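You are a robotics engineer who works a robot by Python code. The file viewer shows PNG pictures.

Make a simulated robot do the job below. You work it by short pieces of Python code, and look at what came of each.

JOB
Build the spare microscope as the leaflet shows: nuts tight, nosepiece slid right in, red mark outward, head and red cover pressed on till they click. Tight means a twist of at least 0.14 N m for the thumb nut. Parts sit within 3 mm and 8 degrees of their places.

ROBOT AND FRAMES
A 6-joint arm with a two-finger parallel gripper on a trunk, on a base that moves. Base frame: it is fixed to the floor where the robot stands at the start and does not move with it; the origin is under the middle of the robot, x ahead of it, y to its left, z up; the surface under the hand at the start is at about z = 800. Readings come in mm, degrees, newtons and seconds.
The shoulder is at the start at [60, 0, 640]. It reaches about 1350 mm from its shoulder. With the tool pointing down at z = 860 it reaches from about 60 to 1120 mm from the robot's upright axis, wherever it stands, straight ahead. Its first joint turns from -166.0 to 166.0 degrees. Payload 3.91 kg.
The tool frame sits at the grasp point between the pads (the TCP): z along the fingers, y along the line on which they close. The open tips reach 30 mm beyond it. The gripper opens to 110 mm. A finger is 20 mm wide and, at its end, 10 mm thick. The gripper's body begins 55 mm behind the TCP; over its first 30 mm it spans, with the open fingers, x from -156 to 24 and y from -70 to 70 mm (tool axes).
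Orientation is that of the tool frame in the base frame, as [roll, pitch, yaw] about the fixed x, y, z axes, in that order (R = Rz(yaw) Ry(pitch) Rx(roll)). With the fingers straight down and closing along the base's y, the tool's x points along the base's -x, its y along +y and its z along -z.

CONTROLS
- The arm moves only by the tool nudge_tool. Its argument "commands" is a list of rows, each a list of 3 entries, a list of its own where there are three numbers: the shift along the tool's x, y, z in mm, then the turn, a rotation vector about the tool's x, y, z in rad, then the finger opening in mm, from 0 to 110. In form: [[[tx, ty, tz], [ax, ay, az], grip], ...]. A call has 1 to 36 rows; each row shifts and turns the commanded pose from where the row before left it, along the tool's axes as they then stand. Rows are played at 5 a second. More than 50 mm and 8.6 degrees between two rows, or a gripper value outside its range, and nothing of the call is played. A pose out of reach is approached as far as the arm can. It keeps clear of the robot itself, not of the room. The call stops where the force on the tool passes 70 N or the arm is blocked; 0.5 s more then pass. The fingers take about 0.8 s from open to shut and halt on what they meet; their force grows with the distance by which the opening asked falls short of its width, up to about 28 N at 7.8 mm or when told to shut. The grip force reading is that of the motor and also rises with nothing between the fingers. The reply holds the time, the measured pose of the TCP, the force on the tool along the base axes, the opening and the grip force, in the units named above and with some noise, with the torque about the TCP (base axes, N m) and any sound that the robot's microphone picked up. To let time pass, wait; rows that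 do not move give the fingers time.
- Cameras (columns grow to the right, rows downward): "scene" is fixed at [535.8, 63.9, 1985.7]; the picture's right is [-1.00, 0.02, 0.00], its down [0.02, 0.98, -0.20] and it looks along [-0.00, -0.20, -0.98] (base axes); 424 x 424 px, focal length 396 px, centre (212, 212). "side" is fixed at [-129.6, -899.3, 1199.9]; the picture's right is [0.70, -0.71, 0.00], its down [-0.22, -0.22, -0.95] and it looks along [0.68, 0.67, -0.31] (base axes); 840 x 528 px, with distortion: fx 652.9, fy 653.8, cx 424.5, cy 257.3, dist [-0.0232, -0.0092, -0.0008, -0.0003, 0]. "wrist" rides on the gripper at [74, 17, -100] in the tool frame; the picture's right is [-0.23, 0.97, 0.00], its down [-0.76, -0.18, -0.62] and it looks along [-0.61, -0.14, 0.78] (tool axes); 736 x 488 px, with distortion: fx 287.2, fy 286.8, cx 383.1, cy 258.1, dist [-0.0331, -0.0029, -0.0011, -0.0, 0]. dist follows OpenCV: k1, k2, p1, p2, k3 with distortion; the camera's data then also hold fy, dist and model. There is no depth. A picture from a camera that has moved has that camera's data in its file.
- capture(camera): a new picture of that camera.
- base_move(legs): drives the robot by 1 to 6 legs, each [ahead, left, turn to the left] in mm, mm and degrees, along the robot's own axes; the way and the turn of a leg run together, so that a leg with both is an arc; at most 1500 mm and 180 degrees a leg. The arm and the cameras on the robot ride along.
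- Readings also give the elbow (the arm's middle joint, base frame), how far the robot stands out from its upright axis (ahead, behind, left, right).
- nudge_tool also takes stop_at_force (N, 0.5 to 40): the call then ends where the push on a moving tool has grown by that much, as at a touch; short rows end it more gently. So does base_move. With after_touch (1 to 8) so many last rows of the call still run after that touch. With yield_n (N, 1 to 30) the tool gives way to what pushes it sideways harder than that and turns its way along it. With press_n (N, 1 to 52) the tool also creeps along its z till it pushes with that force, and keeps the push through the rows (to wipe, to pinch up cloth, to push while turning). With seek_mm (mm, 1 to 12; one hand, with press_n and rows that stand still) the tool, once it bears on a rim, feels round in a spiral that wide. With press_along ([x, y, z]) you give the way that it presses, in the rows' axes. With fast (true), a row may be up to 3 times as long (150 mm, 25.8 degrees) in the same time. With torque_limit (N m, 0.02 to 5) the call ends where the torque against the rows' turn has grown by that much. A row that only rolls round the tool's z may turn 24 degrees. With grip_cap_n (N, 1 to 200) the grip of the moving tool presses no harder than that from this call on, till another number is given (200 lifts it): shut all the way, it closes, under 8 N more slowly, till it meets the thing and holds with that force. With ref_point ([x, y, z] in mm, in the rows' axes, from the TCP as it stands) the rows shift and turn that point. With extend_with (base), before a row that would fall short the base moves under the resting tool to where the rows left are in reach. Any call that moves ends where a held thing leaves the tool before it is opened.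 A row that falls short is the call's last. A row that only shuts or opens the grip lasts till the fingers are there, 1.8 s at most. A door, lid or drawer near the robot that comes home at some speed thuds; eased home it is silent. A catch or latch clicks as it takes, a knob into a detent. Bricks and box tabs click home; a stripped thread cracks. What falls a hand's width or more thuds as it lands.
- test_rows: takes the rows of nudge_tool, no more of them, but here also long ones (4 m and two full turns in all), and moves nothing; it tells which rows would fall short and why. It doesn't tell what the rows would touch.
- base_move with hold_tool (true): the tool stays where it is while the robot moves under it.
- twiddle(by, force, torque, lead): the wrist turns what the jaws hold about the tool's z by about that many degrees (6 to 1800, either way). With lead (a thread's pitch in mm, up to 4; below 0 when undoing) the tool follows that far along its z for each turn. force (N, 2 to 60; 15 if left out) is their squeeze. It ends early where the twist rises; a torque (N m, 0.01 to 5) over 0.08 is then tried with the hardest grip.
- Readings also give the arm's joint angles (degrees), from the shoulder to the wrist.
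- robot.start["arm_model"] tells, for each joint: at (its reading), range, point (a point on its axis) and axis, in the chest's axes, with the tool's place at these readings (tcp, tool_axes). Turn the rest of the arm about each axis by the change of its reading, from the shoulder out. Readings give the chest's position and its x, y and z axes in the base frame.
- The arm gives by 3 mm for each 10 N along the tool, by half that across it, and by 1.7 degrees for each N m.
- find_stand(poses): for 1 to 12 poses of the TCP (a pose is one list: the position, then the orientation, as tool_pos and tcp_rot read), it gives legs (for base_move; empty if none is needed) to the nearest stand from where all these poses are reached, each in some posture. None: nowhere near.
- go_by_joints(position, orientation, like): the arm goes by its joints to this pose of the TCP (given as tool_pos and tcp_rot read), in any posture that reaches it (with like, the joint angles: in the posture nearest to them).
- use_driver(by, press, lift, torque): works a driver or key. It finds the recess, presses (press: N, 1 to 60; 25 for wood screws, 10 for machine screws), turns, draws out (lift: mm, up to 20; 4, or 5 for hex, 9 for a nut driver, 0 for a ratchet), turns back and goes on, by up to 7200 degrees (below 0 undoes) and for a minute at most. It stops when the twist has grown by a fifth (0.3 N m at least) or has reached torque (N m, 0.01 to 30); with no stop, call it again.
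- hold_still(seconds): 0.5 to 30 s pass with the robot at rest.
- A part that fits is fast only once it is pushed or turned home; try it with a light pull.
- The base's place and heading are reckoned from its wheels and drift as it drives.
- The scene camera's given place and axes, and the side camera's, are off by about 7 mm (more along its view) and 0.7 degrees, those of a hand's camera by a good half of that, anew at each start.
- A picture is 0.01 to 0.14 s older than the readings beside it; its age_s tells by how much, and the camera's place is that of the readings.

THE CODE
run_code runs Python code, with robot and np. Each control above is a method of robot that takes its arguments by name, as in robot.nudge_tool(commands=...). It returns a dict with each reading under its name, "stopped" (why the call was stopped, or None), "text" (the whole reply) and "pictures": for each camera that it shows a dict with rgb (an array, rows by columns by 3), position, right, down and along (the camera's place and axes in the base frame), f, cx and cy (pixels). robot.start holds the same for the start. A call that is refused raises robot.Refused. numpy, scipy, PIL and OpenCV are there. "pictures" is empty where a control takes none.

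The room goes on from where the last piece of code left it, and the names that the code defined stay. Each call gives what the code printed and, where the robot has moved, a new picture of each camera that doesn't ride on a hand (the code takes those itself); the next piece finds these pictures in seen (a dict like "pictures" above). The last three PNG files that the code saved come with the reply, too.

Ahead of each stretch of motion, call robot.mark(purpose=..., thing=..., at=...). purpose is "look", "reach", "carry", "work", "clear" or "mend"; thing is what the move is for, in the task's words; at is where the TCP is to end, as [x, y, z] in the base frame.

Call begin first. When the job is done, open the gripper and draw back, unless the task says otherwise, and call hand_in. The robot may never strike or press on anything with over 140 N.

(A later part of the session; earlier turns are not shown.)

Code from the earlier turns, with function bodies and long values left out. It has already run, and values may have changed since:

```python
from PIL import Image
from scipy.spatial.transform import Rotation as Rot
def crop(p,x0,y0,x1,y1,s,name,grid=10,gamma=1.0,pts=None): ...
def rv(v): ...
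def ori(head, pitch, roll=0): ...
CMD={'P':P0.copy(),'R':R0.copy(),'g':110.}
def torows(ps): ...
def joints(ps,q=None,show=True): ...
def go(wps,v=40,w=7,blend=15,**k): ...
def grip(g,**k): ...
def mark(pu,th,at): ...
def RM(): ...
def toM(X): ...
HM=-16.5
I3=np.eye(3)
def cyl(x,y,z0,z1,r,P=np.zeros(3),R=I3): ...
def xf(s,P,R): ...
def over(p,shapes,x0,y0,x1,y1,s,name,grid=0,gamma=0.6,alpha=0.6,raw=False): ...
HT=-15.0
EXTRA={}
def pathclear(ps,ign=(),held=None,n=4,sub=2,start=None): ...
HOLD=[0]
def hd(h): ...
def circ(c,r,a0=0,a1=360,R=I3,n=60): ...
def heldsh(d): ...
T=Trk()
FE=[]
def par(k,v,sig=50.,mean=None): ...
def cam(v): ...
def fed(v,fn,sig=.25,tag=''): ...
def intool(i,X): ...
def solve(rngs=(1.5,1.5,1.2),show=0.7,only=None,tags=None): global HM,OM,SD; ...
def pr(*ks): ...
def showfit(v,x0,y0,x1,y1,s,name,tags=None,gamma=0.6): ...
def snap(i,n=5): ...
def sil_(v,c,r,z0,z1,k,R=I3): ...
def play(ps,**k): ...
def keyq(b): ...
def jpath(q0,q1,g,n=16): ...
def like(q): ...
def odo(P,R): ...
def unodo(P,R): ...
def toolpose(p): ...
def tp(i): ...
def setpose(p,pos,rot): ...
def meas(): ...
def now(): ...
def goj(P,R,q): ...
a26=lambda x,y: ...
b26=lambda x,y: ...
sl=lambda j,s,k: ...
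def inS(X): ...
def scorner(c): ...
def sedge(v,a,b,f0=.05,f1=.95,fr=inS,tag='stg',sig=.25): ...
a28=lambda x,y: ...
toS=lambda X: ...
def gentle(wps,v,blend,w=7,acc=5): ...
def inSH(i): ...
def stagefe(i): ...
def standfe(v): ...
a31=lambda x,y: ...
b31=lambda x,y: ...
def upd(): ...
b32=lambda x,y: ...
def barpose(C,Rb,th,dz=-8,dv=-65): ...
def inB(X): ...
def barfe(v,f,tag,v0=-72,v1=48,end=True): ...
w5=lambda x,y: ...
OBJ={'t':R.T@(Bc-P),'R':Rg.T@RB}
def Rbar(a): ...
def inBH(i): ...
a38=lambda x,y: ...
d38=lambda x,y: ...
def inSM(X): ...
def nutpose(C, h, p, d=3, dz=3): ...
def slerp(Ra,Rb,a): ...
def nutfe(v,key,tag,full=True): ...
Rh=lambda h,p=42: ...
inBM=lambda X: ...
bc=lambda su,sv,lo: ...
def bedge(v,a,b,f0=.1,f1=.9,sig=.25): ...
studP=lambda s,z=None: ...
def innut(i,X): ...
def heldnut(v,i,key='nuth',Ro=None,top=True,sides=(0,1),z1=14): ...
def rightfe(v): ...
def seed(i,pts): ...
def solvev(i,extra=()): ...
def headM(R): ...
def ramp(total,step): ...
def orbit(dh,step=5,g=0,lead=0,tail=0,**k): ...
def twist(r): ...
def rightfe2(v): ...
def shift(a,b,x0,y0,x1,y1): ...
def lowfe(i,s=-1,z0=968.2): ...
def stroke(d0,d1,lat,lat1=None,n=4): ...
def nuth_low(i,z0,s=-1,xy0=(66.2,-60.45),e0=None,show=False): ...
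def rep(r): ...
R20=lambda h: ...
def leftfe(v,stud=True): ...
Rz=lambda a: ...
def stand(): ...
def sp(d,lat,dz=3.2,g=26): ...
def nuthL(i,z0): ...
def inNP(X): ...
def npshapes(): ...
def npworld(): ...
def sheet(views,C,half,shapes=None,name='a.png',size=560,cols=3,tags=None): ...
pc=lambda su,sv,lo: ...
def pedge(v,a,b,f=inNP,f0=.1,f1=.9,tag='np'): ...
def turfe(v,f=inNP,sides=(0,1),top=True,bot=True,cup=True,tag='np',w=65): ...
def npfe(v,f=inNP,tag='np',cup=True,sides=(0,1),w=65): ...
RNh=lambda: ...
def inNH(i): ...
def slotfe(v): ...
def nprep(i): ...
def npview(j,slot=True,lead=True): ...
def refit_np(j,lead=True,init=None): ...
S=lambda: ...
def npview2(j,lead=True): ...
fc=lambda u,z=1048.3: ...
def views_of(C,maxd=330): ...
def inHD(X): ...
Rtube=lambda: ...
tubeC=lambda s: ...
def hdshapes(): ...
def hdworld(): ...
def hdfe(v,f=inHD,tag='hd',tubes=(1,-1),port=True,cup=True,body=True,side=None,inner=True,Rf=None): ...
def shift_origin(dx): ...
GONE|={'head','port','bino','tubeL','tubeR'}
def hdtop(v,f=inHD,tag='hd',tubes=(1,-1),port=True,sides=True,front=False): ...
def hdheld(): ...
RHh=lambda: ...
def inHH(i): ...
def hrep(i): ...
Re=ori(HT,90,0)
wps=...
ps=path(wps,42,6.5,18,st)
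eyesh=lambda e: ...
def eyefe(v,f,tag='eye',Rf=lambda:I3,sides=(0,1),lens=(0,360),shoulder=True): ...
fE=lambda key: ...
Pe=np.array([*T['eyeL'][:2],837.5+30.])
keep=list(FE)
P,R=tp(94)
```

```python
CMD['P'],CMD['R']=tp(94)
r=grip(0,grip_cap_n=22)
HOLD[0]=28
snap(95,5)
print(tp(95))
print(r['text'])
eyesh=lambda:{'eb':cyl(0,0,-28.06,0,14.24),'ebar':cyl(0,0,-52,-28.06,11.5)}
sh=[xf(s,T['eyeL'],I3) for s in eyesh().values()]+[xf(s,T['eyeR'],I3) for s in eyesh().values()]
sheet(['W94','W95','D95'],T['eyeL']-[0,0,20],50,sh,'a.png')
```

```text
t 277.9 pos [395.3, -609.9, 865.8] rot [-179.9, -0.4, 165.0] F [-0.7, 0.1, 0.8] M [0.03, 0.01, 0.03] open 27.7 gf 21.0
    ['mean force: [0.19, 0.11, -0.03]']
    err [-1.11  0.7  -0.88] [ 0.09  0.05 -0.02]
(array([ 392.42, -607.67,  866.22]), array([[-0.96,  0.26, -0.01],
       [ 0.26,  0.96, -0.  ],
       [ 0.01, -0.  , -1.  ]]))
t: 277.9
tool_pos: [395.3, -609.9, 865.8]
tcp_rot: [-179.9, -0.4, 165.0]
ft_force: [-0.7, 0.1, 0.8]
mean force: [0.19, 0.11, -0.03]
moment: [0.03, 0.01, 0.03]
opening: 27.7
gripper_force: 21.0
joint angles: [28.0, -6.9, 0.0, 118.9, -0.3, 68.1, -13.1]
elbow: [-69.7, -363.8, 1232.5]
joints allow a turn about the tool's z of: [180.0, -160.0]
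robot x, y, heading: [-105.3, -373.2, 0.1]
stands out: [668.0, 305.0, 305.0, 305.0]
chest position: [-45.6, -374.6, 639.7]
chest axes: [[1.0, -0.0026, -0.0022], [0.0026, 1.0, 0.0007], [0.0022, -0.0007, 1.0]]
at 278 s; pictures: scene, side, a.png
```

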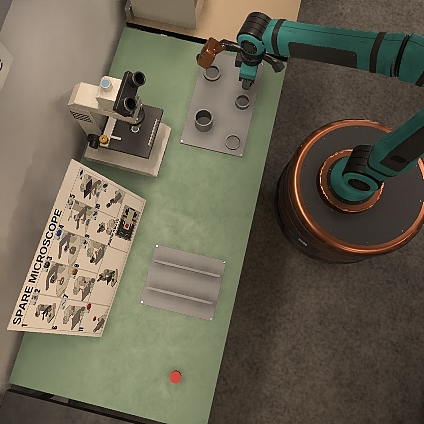

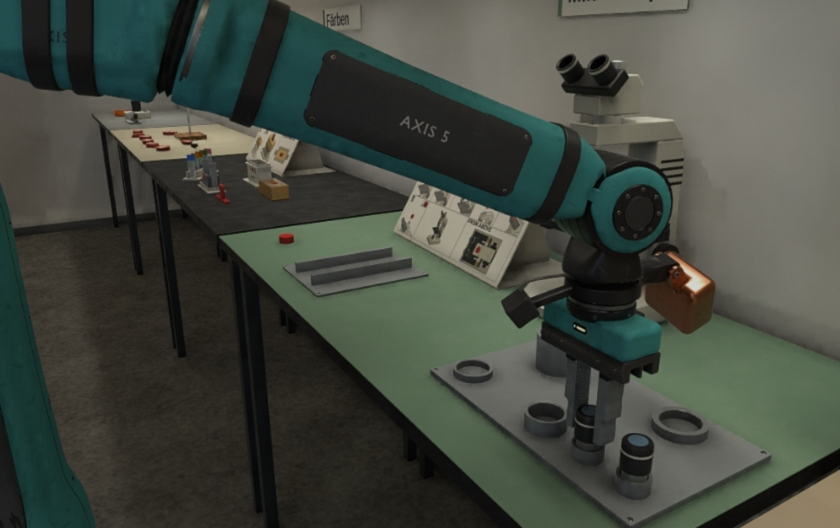

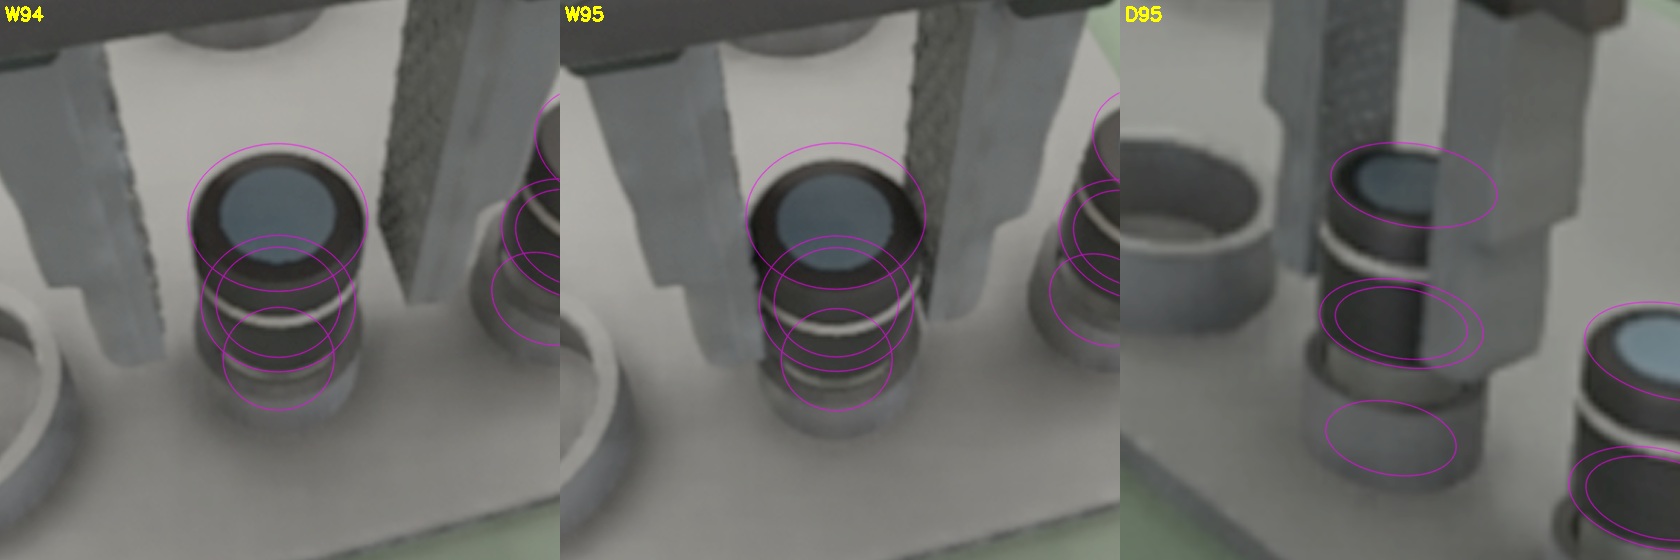

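```python
GONE.add('eyeL')
P,R=tp(95)
par('eyh',[*(R.T@(T['eyeL']-P)),0,0],[2,2,2,1,1])
def Rh_(k): return rv(np.radians([T[k][3],T[k][4],0]))@np.diag([-1.,1,-1])
def fH(i,k='eyh'): return (lambda X:intool(i,np.array(X,float)@Rh_(k).T+T[k][:3]))
def RH(i,k='eyh'): return (lambda:tp(i)[1]@Rh_(k))
eyefe('W95',fH(95),'eyh',RH(95),sides=())
eyefe('W95',fE('eyeR'),'eye')
solvev(95,['eyh'])
sheet(['W95'],T['eyeL']-[0,0,20],50,None,'a.png',size=800,cols=1,tags='ey')
print(T['eyh'],T['hdT'],T['hdQ'],T['hdC'],T['M'],T.get('ringH'),T.get('rHc'))
print({k:(np.round(v[1],1),v[3]) for k,v in EXTRA.items() if k.startswith('Hh')})
print(CMD, tp(95), T['e94'],T['e95'],[ (k,T[k].round(2)) for k in ['e88','e89','e90','e91','e92','e93'] if k in T])
```

```text
[]
e95 [ 0.94 -0.8   0.48 -0.01 -0.    0.01] +- [0.13 0.19 0.26 0.12 0.12 0.12]
eyh [ 0.26 -0.3   6.21 -0.12 -0.34] +- [0.37 0.12 0.55 0.53 0.43]
[ 0.26 -0.3   6.21 -0.12 -0.34] [-43.54  70.26  31.7   46.16  15.35  11.68] [25.67 72.08 12.16] [0.99] [ 728.55 -399.03  -16.05] [  28.93 1110.7    22.  ] [1.08 0.17]
{'Hh_body': (array([ 738.9, -402. , 1138.2]), array([39.  , 28.3 , 27.25])), 'Hh_port': (array([ 753.5, -406.2, 1174.3]), array([12.16, 12.16,  8.76])), 'Hh_tL': (array([ 704.4, -359.1, 1171.9]), array([15.35, 15.35, 13.  ])), 'Hh_tR': (array([ 686.9, -420. , 1171.9]), array([15.35, 15.35, 13.  ])), 'Hh_blk': (array([ 709.3, -393.5, 1157.1]), array([17. , 49.5,  7.5])), 'Hh_spig': (array([ 728.8, -399.1, 1105.5]), array([21.7, 21.7,  5.5]))}
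{'P': array([ 393.52, -608.42,  867.08]), 'R': array([[-0.96,  0.26, -0.01],
       [ 0.26,  0.96, -0.  ],
       [ 0.01, -0.  , -1.  ]]), 'g': 0} (array([ 393.36, -608.48,  866.7 ]), array([[-0.97,  0.26, -0.01],
       [ 0.26,  0.97, -0.  ],
       [ 0.01, -0.  , -1.  ]])) [ 0.92 -0.66  0.46 -0.    0.01  0.  ] [ 0.94 -0.8   0.48 -0.01 -0.    0.01] [('e88', array([ 1.04,  0.08,  1.07, -0.01, -0.16,  0.15])), ('e90', array([ 0.02, -0.27,  1.55,  0.15,  0.05, -0.01])), ('e93', array([ 0.36,  0.21,  1.31, -0.04,  0.02,  0.06]))]
at 278 s; pictures: a.png
```

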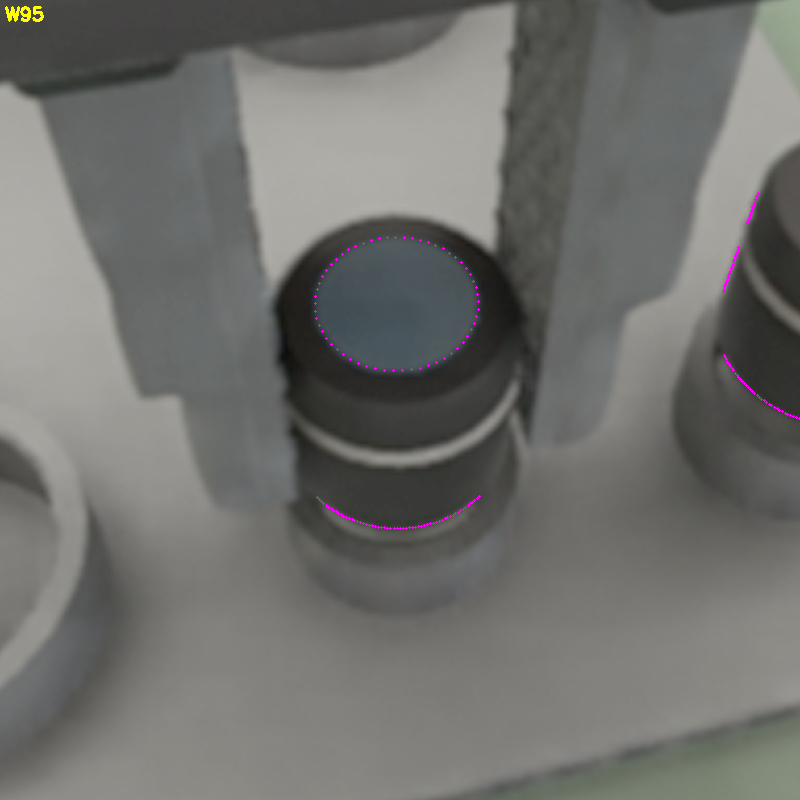

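```python
par('hdM',[728.85,-399.1,1111.5,HM+0.15],[0.5,0.5,0.6,0.3])
def inHM(X): p=T['hdM'];return np.array(X,float)@rv([0,0,np.radians(p[3])]).T+p[:3]
OBJ['t']=T['eyh'][:3].copy();OBJ['R']=np.diag([-1.,1,-1])
Rt=ori(T['hdM'][3],45.3,0)
def eyeP(s,gap,R=None):  # TCP with the barrel's end 'gap' mm in front of the mouth
    R=Rt if R is None else R
    return inHM(tubeC(s))-R[:,2]*gap-R@(OBJ['t']+[0,0,52])
P0=CMD['P'].copy()
Pa=eyeP(1,8)
print(Pa,toM(Pa))
wps=[(P0+[0,0,45],CMD['R']),(P0+[10,10,110],slerp(CMD['R'],Rt,0.1)),(eyeP(1,60)+[-25,-20,-20],Rt),(eyeP(1,40),Rt),(Pa,Rt)]
ps=gentle(wps,36,25)
print(len(ps));joints(ps)
print(pathclear(ps,ign=('eyeL',),held=heldsh(eyesh()),n=8))
for p in ps: print(toM(p[0]).round(0),end=' ')
print(robot.test_rows(commands=torows(ps))['text'])
```

```text
[ 651.12 -343.69 1229.01] [ -89.71   31.78 1229.01]
21
n 21 end [ -7.  -1.  81. -18.  59.  26.] min [ -8. -12.  81. -19.  59. -13.] max [ 28.  -1. 118.   1.  75.  26.] step [3. 2. 3. 3. 2. 3.]
[(2.9, 'ebar', 'tray', 0), (8.2, 'ebar', 'Hh_tL', 20), (10.5, 'ebar', 'table', 0), (19.3, 'fin-', 'eyeR', 0), (22.0, 'tip-', 'eyeR', 0), (22.1, 'tip+', 'cupA', 0)]
[-264. -294.  872.] [-264. -294.  886.] [-264. -293.  908.] [-262. -289.  935.] [-258. -282.  969.] [-249. -261.  996.] [-239. -236. 1020.] [-230. -211. 1043.] [-220. -185. 1067.] [-210. -160. 1091.] [-200. -135. 1114.] [-190. -110. 1138.] [-180.  -84. 1162.] [-170.  -59. 1185.] [-160.  -34. 1209.] [-150.   -9. 1232.] [-132.   15. 1248.] [-112.   29. 1247.] [ -99.   32. 1238.] [ -91.   32. 1230.] [ -90.   32. 1229.] every row is in reach
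at 278 s; pictures: scene, side
```

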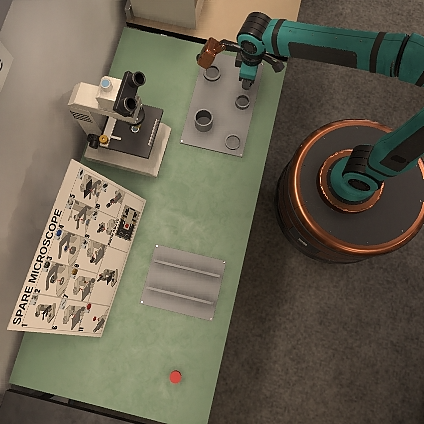

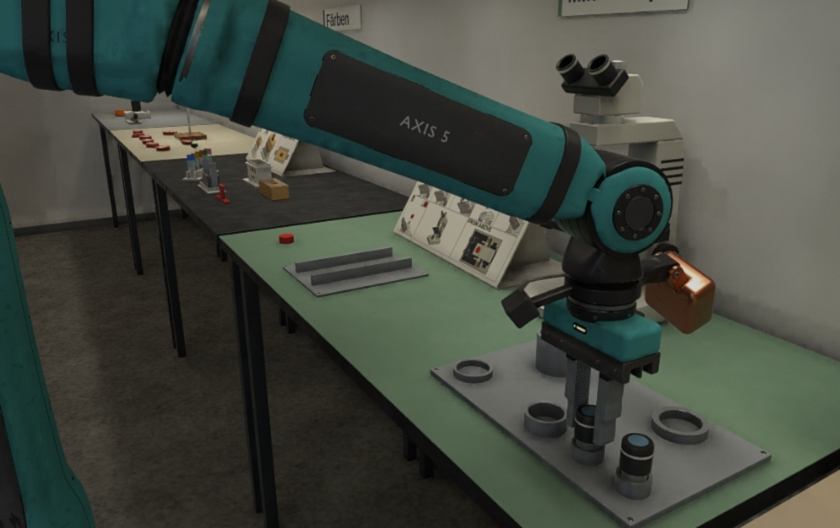

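```python
mark('carry','eyepiece',eyeP(1,-24))
r=play(ps)
snap(96,6)
def heldw(i,sh,k='eyh'):
    P,R=tp(i);return [xf(xf(s,T[k][:3],Rh_(k)),P,R) for s in sh.values()]
hs=[EXTRA[k] for k in('Hh_tL','Hh_tR','Hh_port')]
sheet(['W96','D96','S96'],inHM(tubeC(1)),70,heldw(96,eyesh())+hs,'a.png')
Image.fromarray(W96['rgb']).save('b.png')
```

```text
t 283.4 pos [650.0, -344.0, 1227.4] rot [-179.7, 44.9, 164.5] F [0.7, 0.6, -0.9] M [-0.03, 0.03, 0.01] open 27.6 gf 21.1
    err [-2.92  0.83 -1.21] [-0.26 -0.13 -0.05]
at 283 s; pictures: scene, side, a.png, b.png
```

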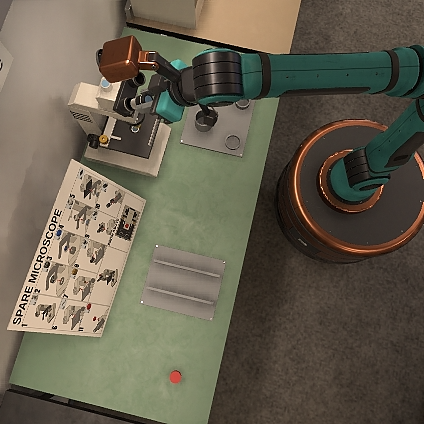

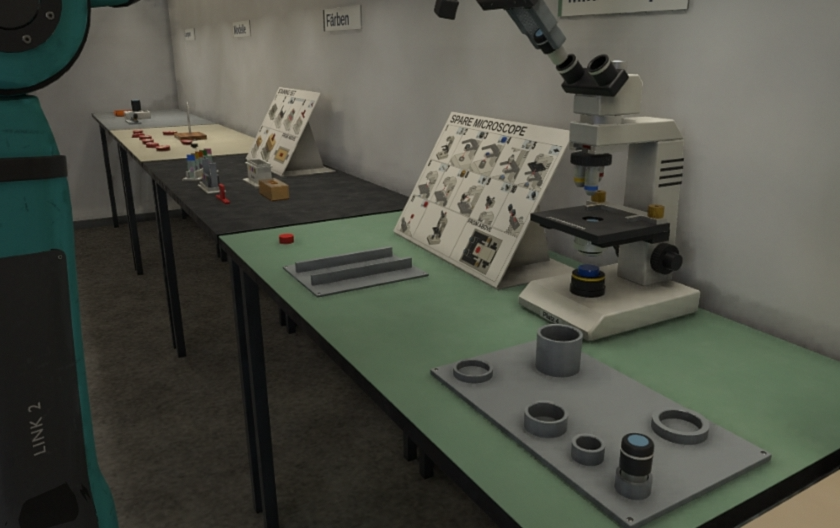

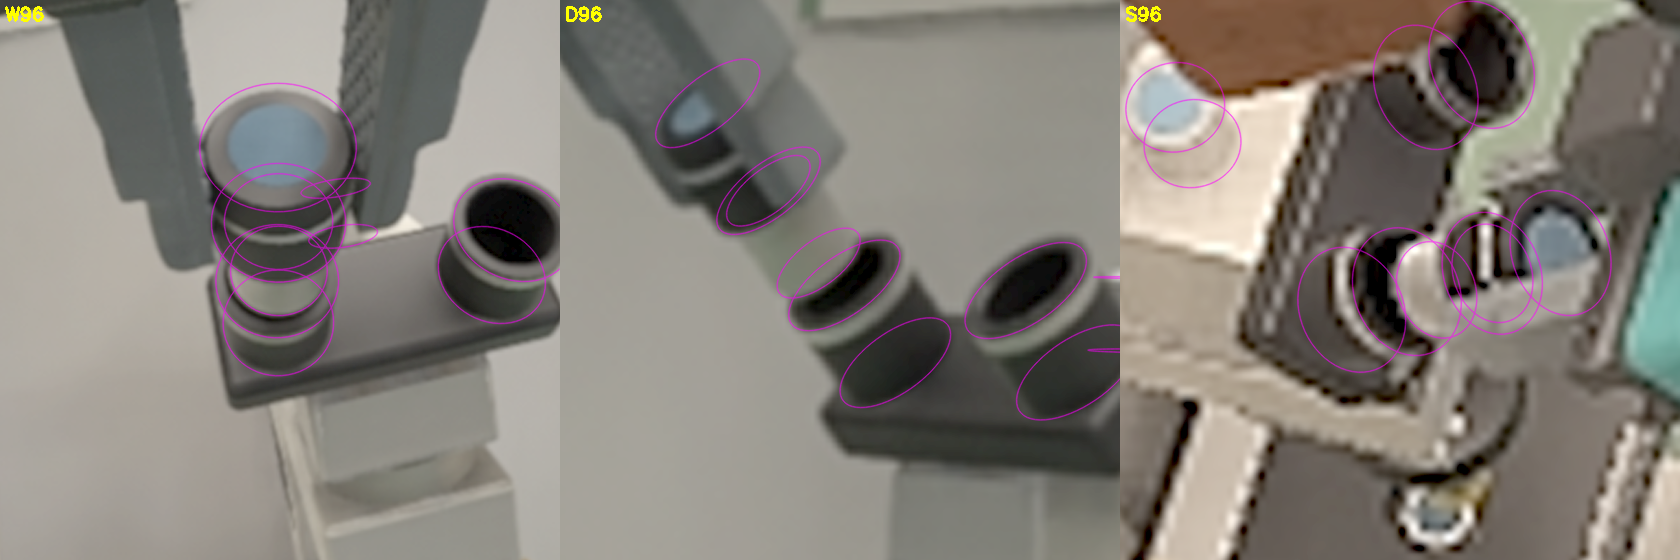

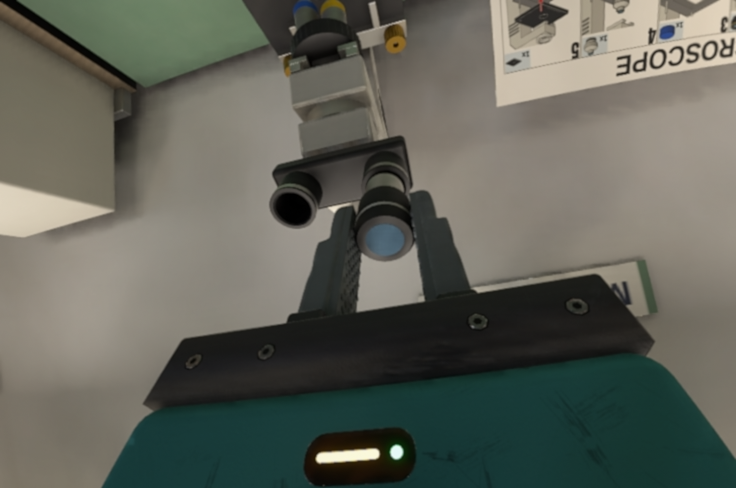

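```python
par('eyB',[11.5,52.0],[0.3,0.7])
def barfe(v,f,Rf,tag='eyb',sides=(0,1),span=50,z=(-48,-38)):
    e=Rf().T@(cam(v)['position']-f((0,0,0)));a=np.degrees(np.arctan2(e[1],e[0]))
    for k in sides: fed(v,lambda k=k:sil_(v,f((0,0,0)),T['eyB'][0],*z,k,Rf()),.3,tag=tag)
    fed(v,lambda:f(circ((0,0,-T['eyB'][1]+0.7),T['eyB'][0],a-span,a+span)),.3,tag=tag)
def tubefe(v,s,inner=(0,360),sides=(0,1),tag='tb',z=(-18,-10)):
    t=lambda:T['hdT'];Rw=lambda:rv([0,0,np.radians(T['hdM'][3])])
    if inner: fed(v,lambda:inHM(circ(tubeC(s)-Rtube()[:,2]*T['hdC'][0],t()[5],*inner,R=Rtube())),.15,tag=tag)
    for k in sides: fed(v,lambda k=k:sil_(v,inHM(tubeC(s)),t()[4],*z,k,Rw()@Rtube()),.3,tag=tag)
eyefe('W96',fH(96),'eyh',RH(96),sides=())
barfe('W96',fH(96),RH(96),sides=())
barfe('D96',fH(96),RH(96),sides=(),span=40)
tubefe('W96',-1);tubefe('W96',1,None);tubefe('D96',-1,sides=());tubefe('D96',1,None,z=(-14,-9));tubefe('S96',-1,sides=())
solvev(96,['eyh','hdM','eyB'])
C=inHM(tubeC(1))
sheet(['W96','D96'],inHM(tubeC(0.3)),60,None,'a.png',size=900,cols=2,tags=('ey','tb'))
def eyeoff(i,s,k='eyh'):
    Rw=rv([0,0,np.radians(T['hdM'][3])])@Rtube();o=inHM(tubeC(s))
    return Rw.T@(fH(i,k)((0,0,-T['eyB'][1]))-o),np.degrees(Rw.T@RH(i,k)()[:,2])[:2]
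print(eyeoff(96,1))
sheet(['W96','D96'],C,35,[],'b.png',size=900,cols=2)
```

```text
[]
e96 [ 0.52 -1.18 -0.57  0.02  0.01  0.02] +- [0.33 0.25 0.21 0.12 0.12 0.12]
eyh [ 0.31 -0.36  6.14 -0.65  0.1 ] +- [0.29 0.1  0.42 0.26 0.34]
hdM [ 728.11 -399.3  1112.32  -15.91] +- [0.23 0.21 0.16 0.19]
eyB [11.5  51.44] +- [0.2  0.46]
(array([-3.12, -0.05,  7.91]), array([-0.89, -0.57]))
at 283 s; pictures: a.png, b.png
```

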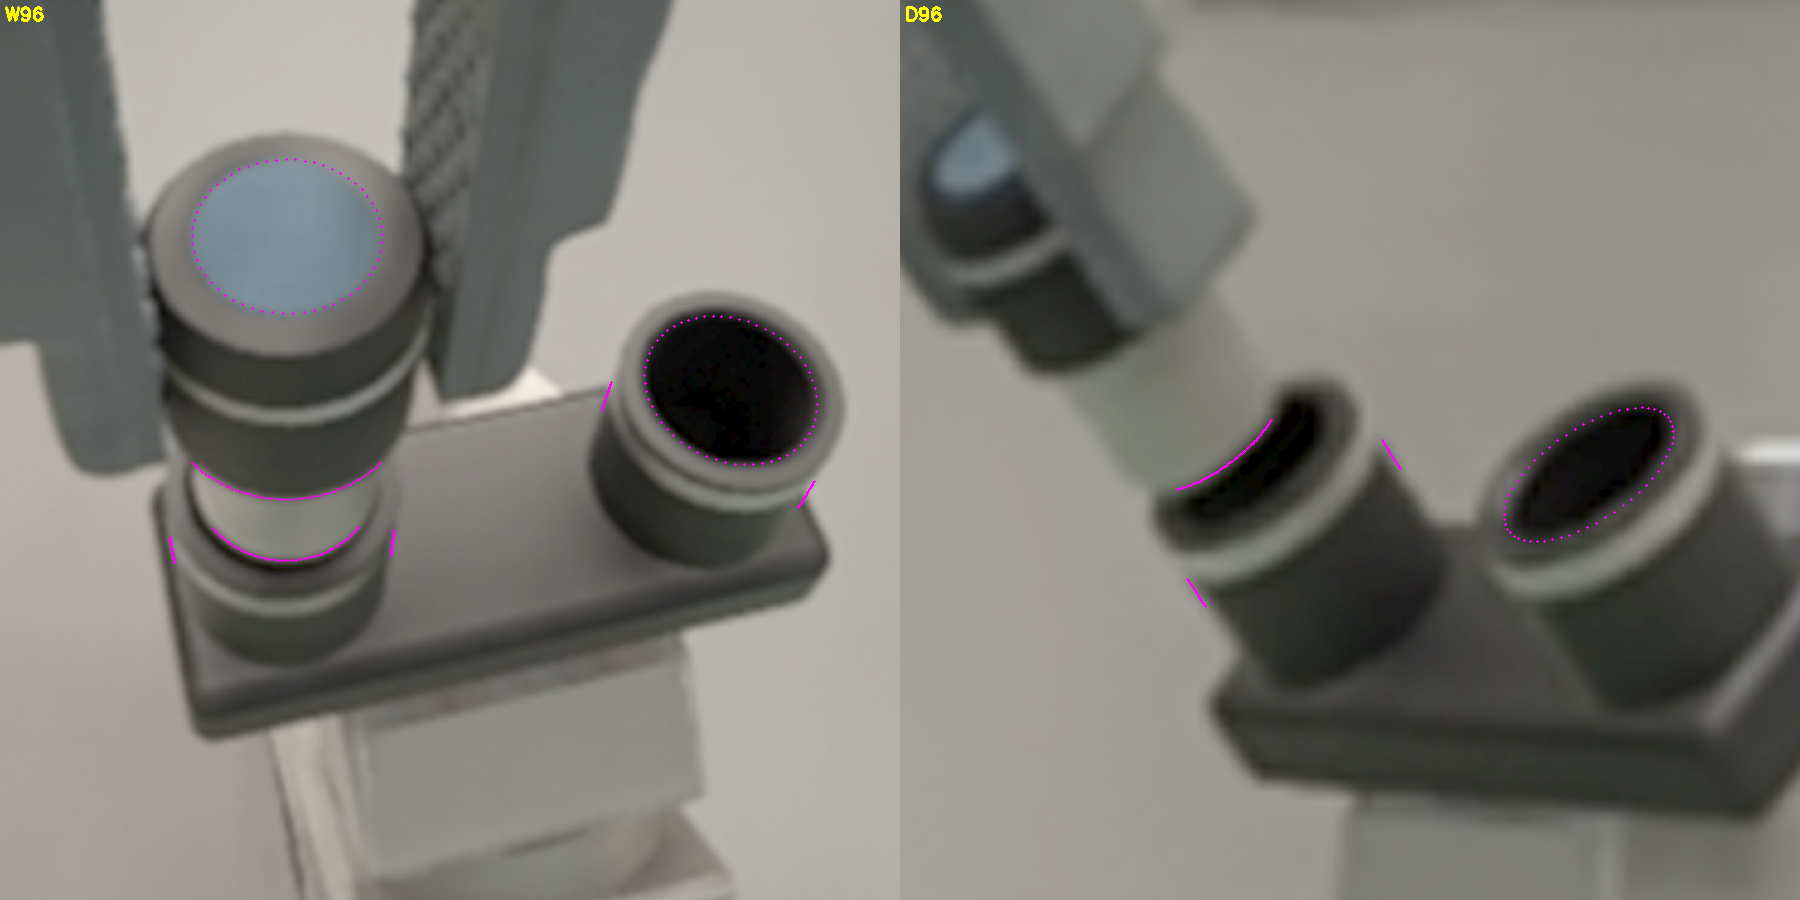

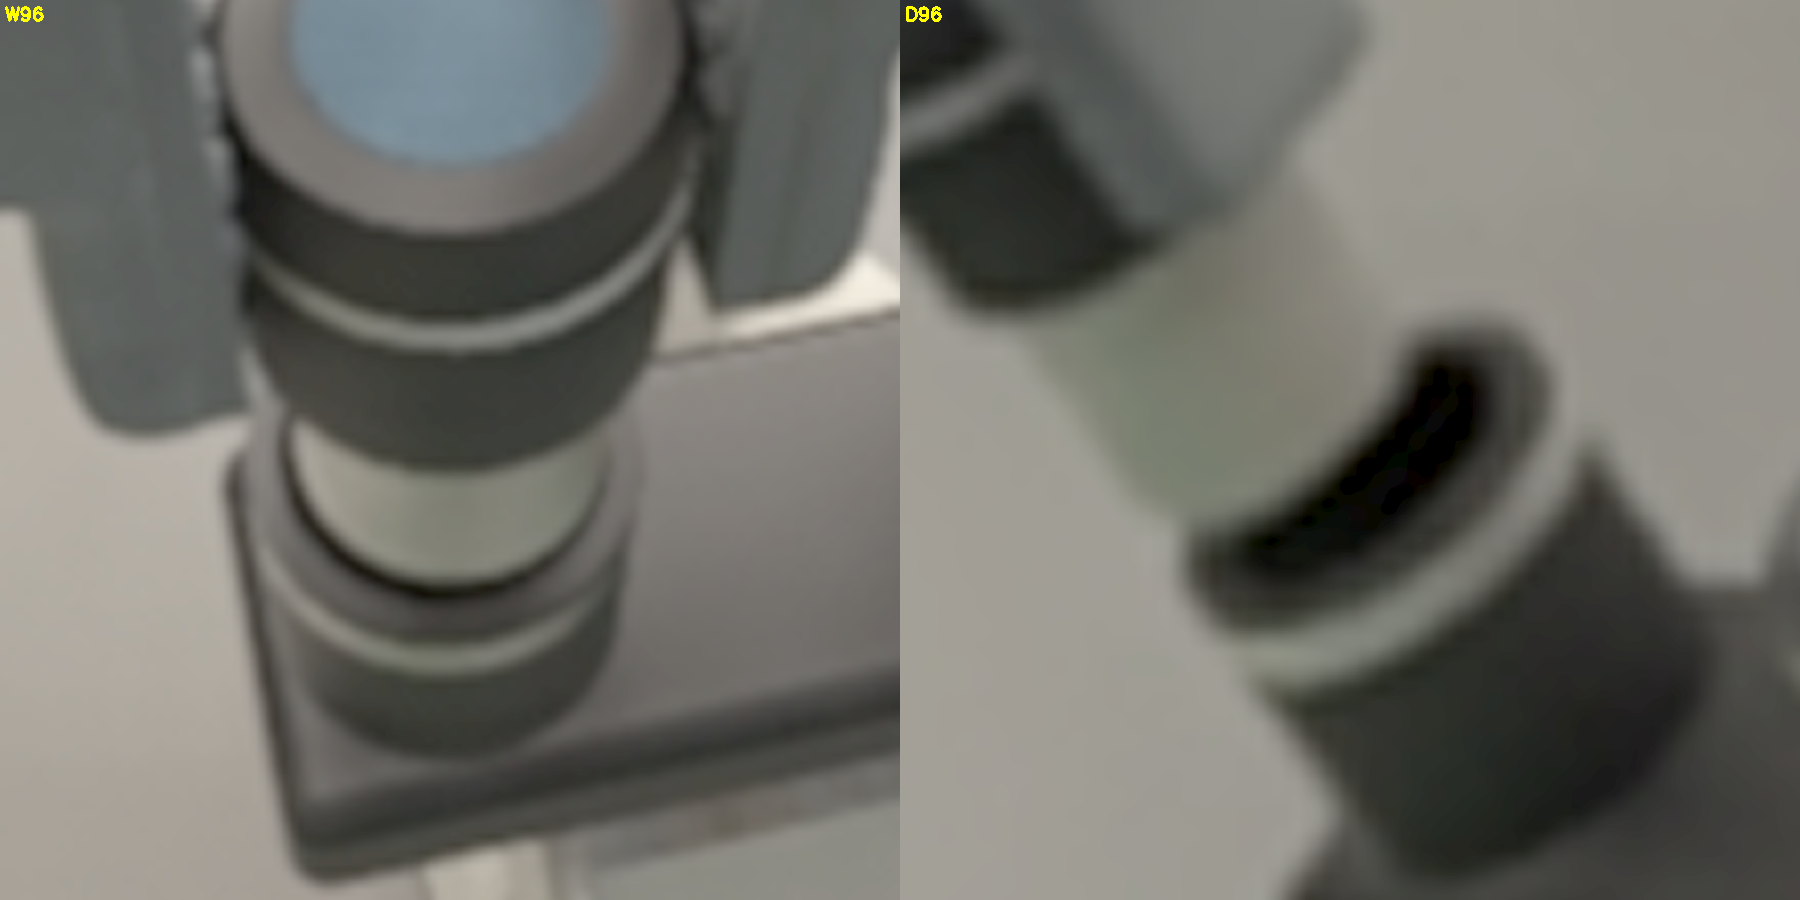

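```python
Rw=rv([0,0,np.radians(T['hdM'][3])])@Rtube()
o,a=eyeoff(96,1)
CMD['P'],CMD['R']=tp(96)
r=go([(CMD['P']+Rw@(np.array([0,0,2.0])-o),CMD['R'])],v=4)
snap(97,6)
def fiteye(i,s,k='eyh',other=True):
    eyefe(f'W{i}',fH(i,k),'eyh',RH(i,k),sides=())
    barfe(f'W{i}',fH(i,k),RH(i,k),sides=())
    barfe(f'D{i}',fH(i,k),RH(i,k),sides=(),span=40)
    if other: tubefe(f'W{i}',-s)
    tubefe(f'W{i}',s,None);tubefe(f'D{i}',s,None,z=(-14,-9))
    fed(f'W{i}',lambda:inHM(circ(tubeC(s)-Rtube()[:,2]*T['hdC'][0],T['hdT'][5],130,230,R=Rtube())),.3,tag='tb')
    fed(f'D{i}',lambda:sil_(f'D{i}',fH(i,k)((0,0,0)),T['eyD'][1],-26,-19,0,RH(i,k)()),tag='eyh')
fiteye(97,1)
T['e97'][:]=T['e96'] if 'e97' in T else 0
solvev(97)
print(eyeoff(97,1))
sheet(['W97','D97'],inHM(tubeC(0.3)),60,None,'a.png',size=900,cols=2,tags=('ey','tb'))
sheet(['W97','D97'],C,35,[],'b.png',size=900,cols=2)
```

```text
t 284.5 pos [655.9, -346.4, 1225.8] rot [-179.7, 44.8, 164.6] F [0.9, 0.6, 0.0] M [-0.01, -0.01, -0.01] open 27.6 gf 20.7
    err [-0.69  0.31  1.06] [-0.05  0.05  0.01]
[]
e97 [-0.12 -0.53 -0.28  0.11 -0.02 -0.04] +- [0.17 0.12 0.12 0.11 0.12 0.12]
(array([0.23, 0.1 , 3.22]), array([-0.91, -0.65]))
at 285 s; pictures: scene, side, a.png, b.png
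```

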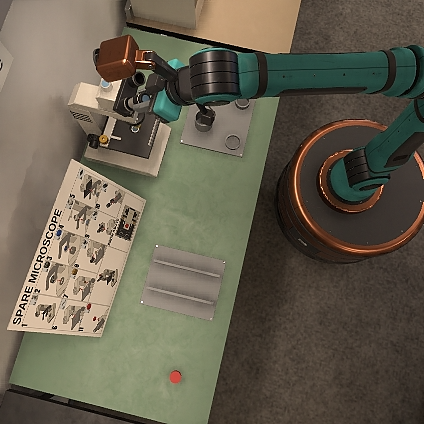

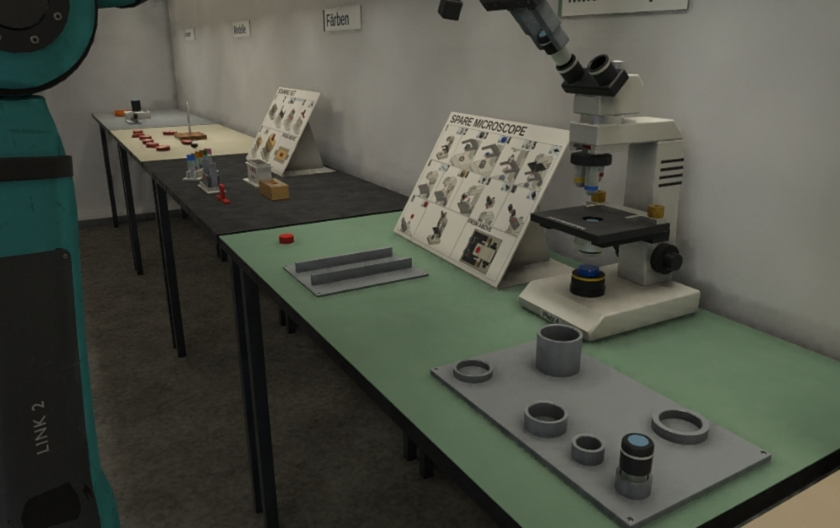

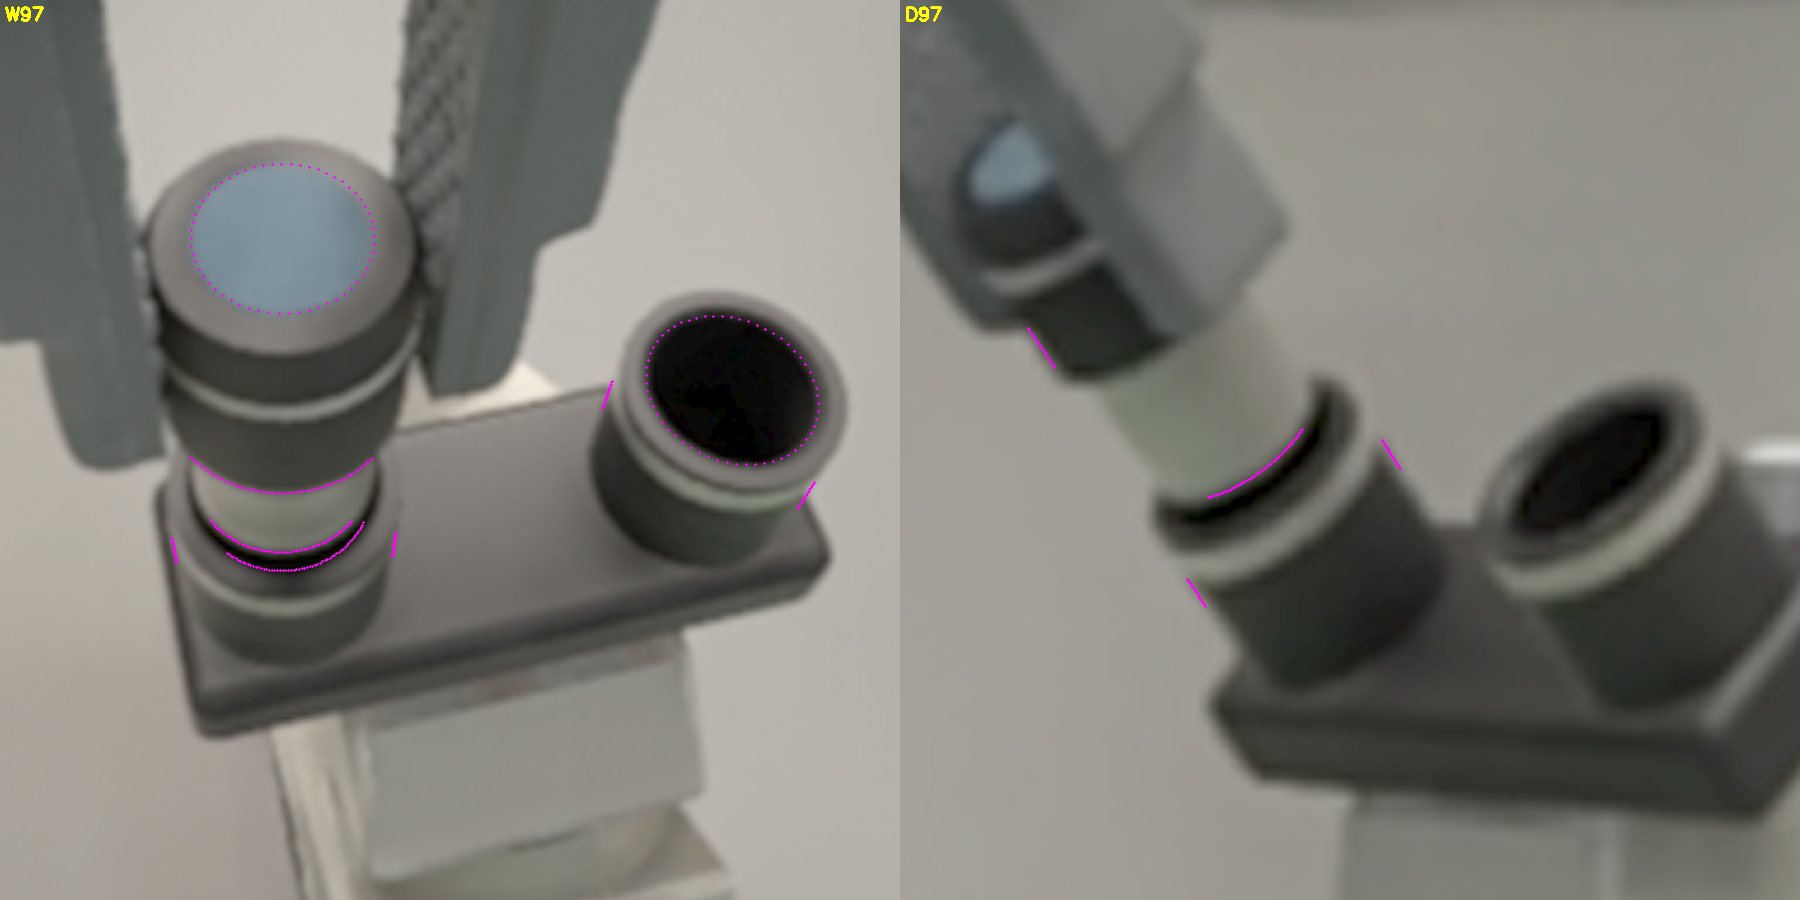

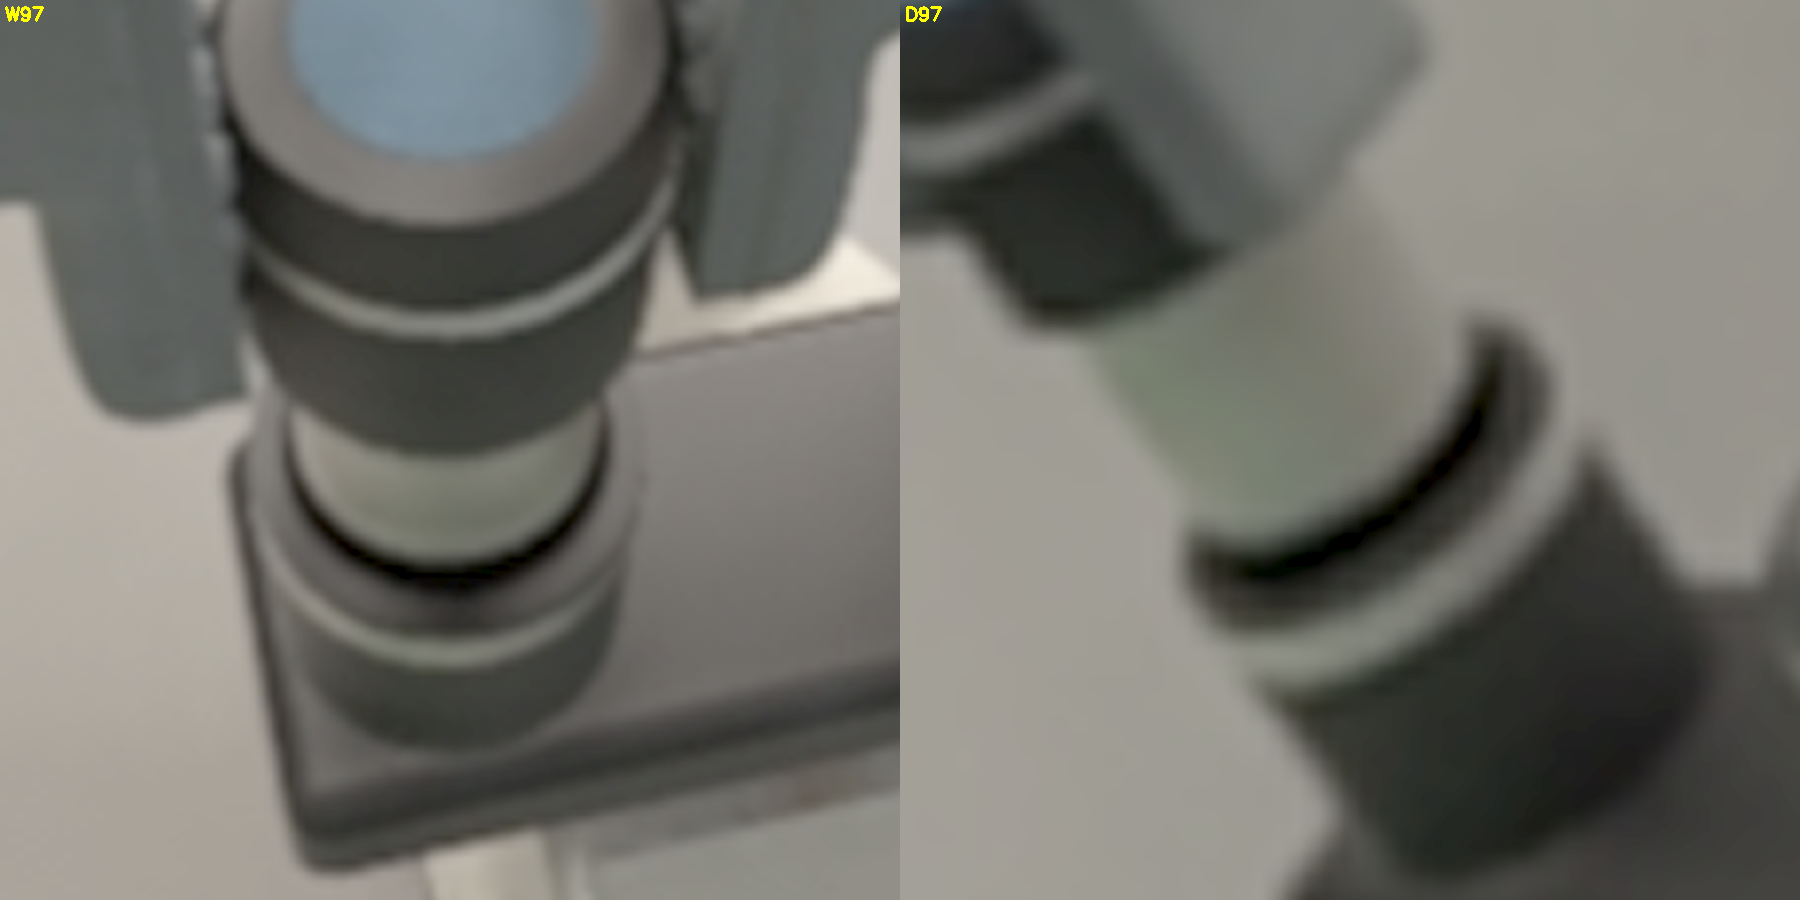

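```python
CMD['P'],CMD['R']=tp(97)
ax=Rt[:,2]
mark('work','eyepiece',CMD['P']+ax*27)
r=go([(CMD['P']+ax*30,CMD['R'])],v=2.4,stop_at_force=5)
snap(98,6)
print(eyeoff(98,1), Rw.T@np.array(r['ft_force']))
sheet(['W98','D98'],C,35,[],'b.png',size=900,cols=2)
print(shift(D42,D98,640,120,690,180))
```

```text
t 288.3 pos [674.4, -350.6, 1206.8] rot [-179.6, 44.8, 164.6] F [-1.4, -0.7, 1.2] M [-0.01, 0.05, -0.03] open 27.6 gf 21.1
    ["stopped in row 15: the force on the tool changed by as much as was asked; the commanded pose now lies on the row's line, as far along as the tool got"]
    err [-1.85  1.6   2.36] [-0.18  0.1  -0.09]
(array([  0.56,   1.07, -23.33]), array([-0.82, -0.42])) [-0.   -1.06  1.67]
(array([0.14, 0.05], dtype=float32), 0.994)
at 288 s; pictures: scene, side, b.png
```

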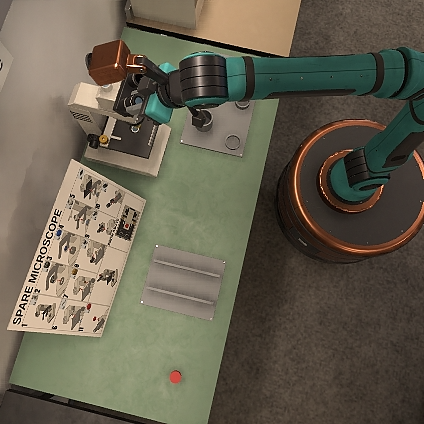

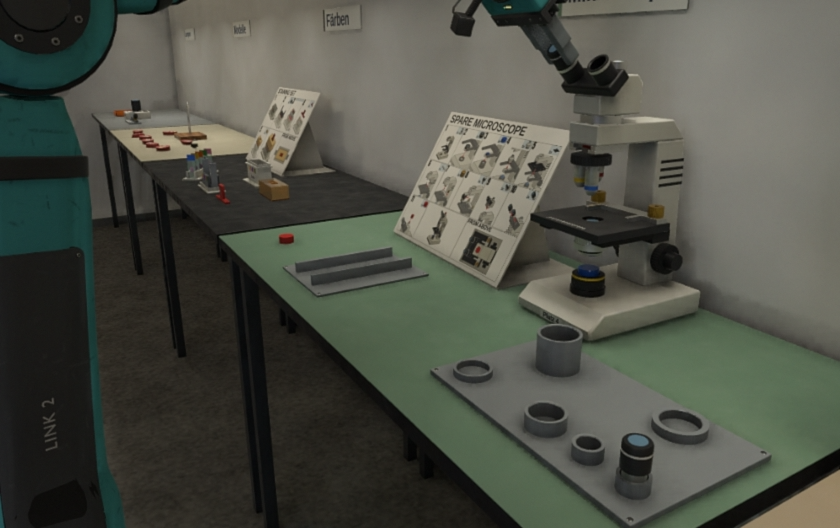

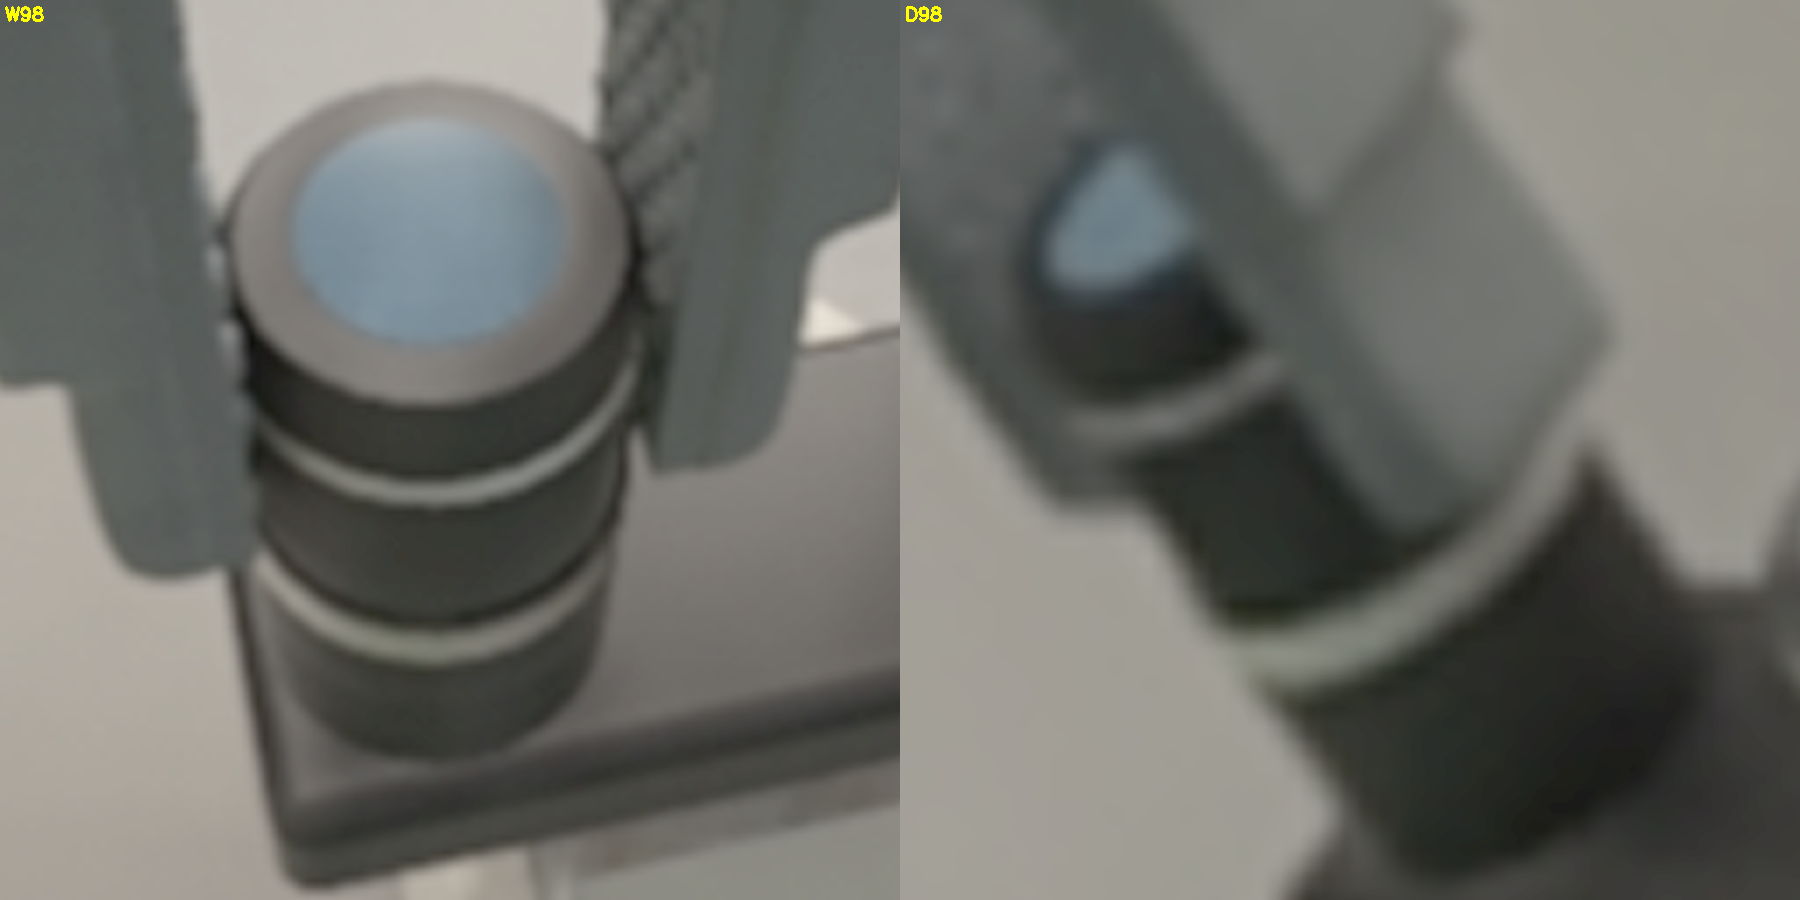

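```python
CMD['P'],CMD['R']=tp(98)
Rtw=rv([0,0,np.radians(T['hdM'][3])])@rv([0,-np.radians(44.7),0])
for k,s in eyesh().items(): EXTRA['eL_'+k]=xf(s,inHM(tubeC(1))+Rtw[:,2]*28.06,Rtw)
P0=CMD['P'].copy();Re=ori(HT,90,0);Pe=np.array([*T['eyeR'][:2],867.5])
st=(P0,CMD['R'],42)
wps=[(P0-ax*42,CMD['R']),(P0-ax*62+[-25,-20,-15],slerp(CMD['R'],Re,0.03)),(Pe+[10,10,120],slerp(Re,Rt,0.08)),(Pe+[0,0,50],Re),(Pe,Re)]
g0=CMD['g'];CMD['g']=42
ps=gentle(wps,40,25);print(len(ps));joints(ps)
HOLD[0]=0
print(pathclear(ps,n=8))
CMD['g']=g0
for p in ps: print(toM(p[0]).round(0),end=' ')
```

```text
21
n 21 end [ 35.  -5. 117.   0.  68. -20.] min [ -7. -11.  81. -19.  57. -20.] max [ 35.  -0. 117.   2.  77.  26.] step [4. 2. 3. 3. 2. 4.]
[(5.7, 'tip-', 'eL_eb', 0), (7.0, 'tip+', 'eyeR', 18), (7.0, 'tip-', 'eyeR', 18), (7.6, 'tip+', 'eL_eb', 1), (8.3, 'fin+', 'eyeR', 20), (8.3, 'fin-', 'eyeR', 20), (9.2, 'fin-', 'eL_eb', 0), (10.1, 'tip-', 'Hh_tL', 0)]
[ -72.   32. 1212.] [ -82.   32. 1222.] [-100.   28. 1235.] [-122.   11. 1236.] [-139.  -18. 1219.] [-150.  -49. 1197.] [-161.  -80. 1175.] [-173. -111. 1152.] [-184. -142. 1130.] [-195. -173. 1108.] [-206. -204. 1086.] [-218. -235. 1064.] [-229. -266. 1042.] [-240. -297. 1019.] [-251. -328.  997.] [-259. -345.  966.] [-262. -351.  932.] [-263. -354.  902.] [-263. -354.  882.] [-263. -354.  869.] [-263. -354.  868.]
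at 288 s; pictures: none, as the robot has not moved
```

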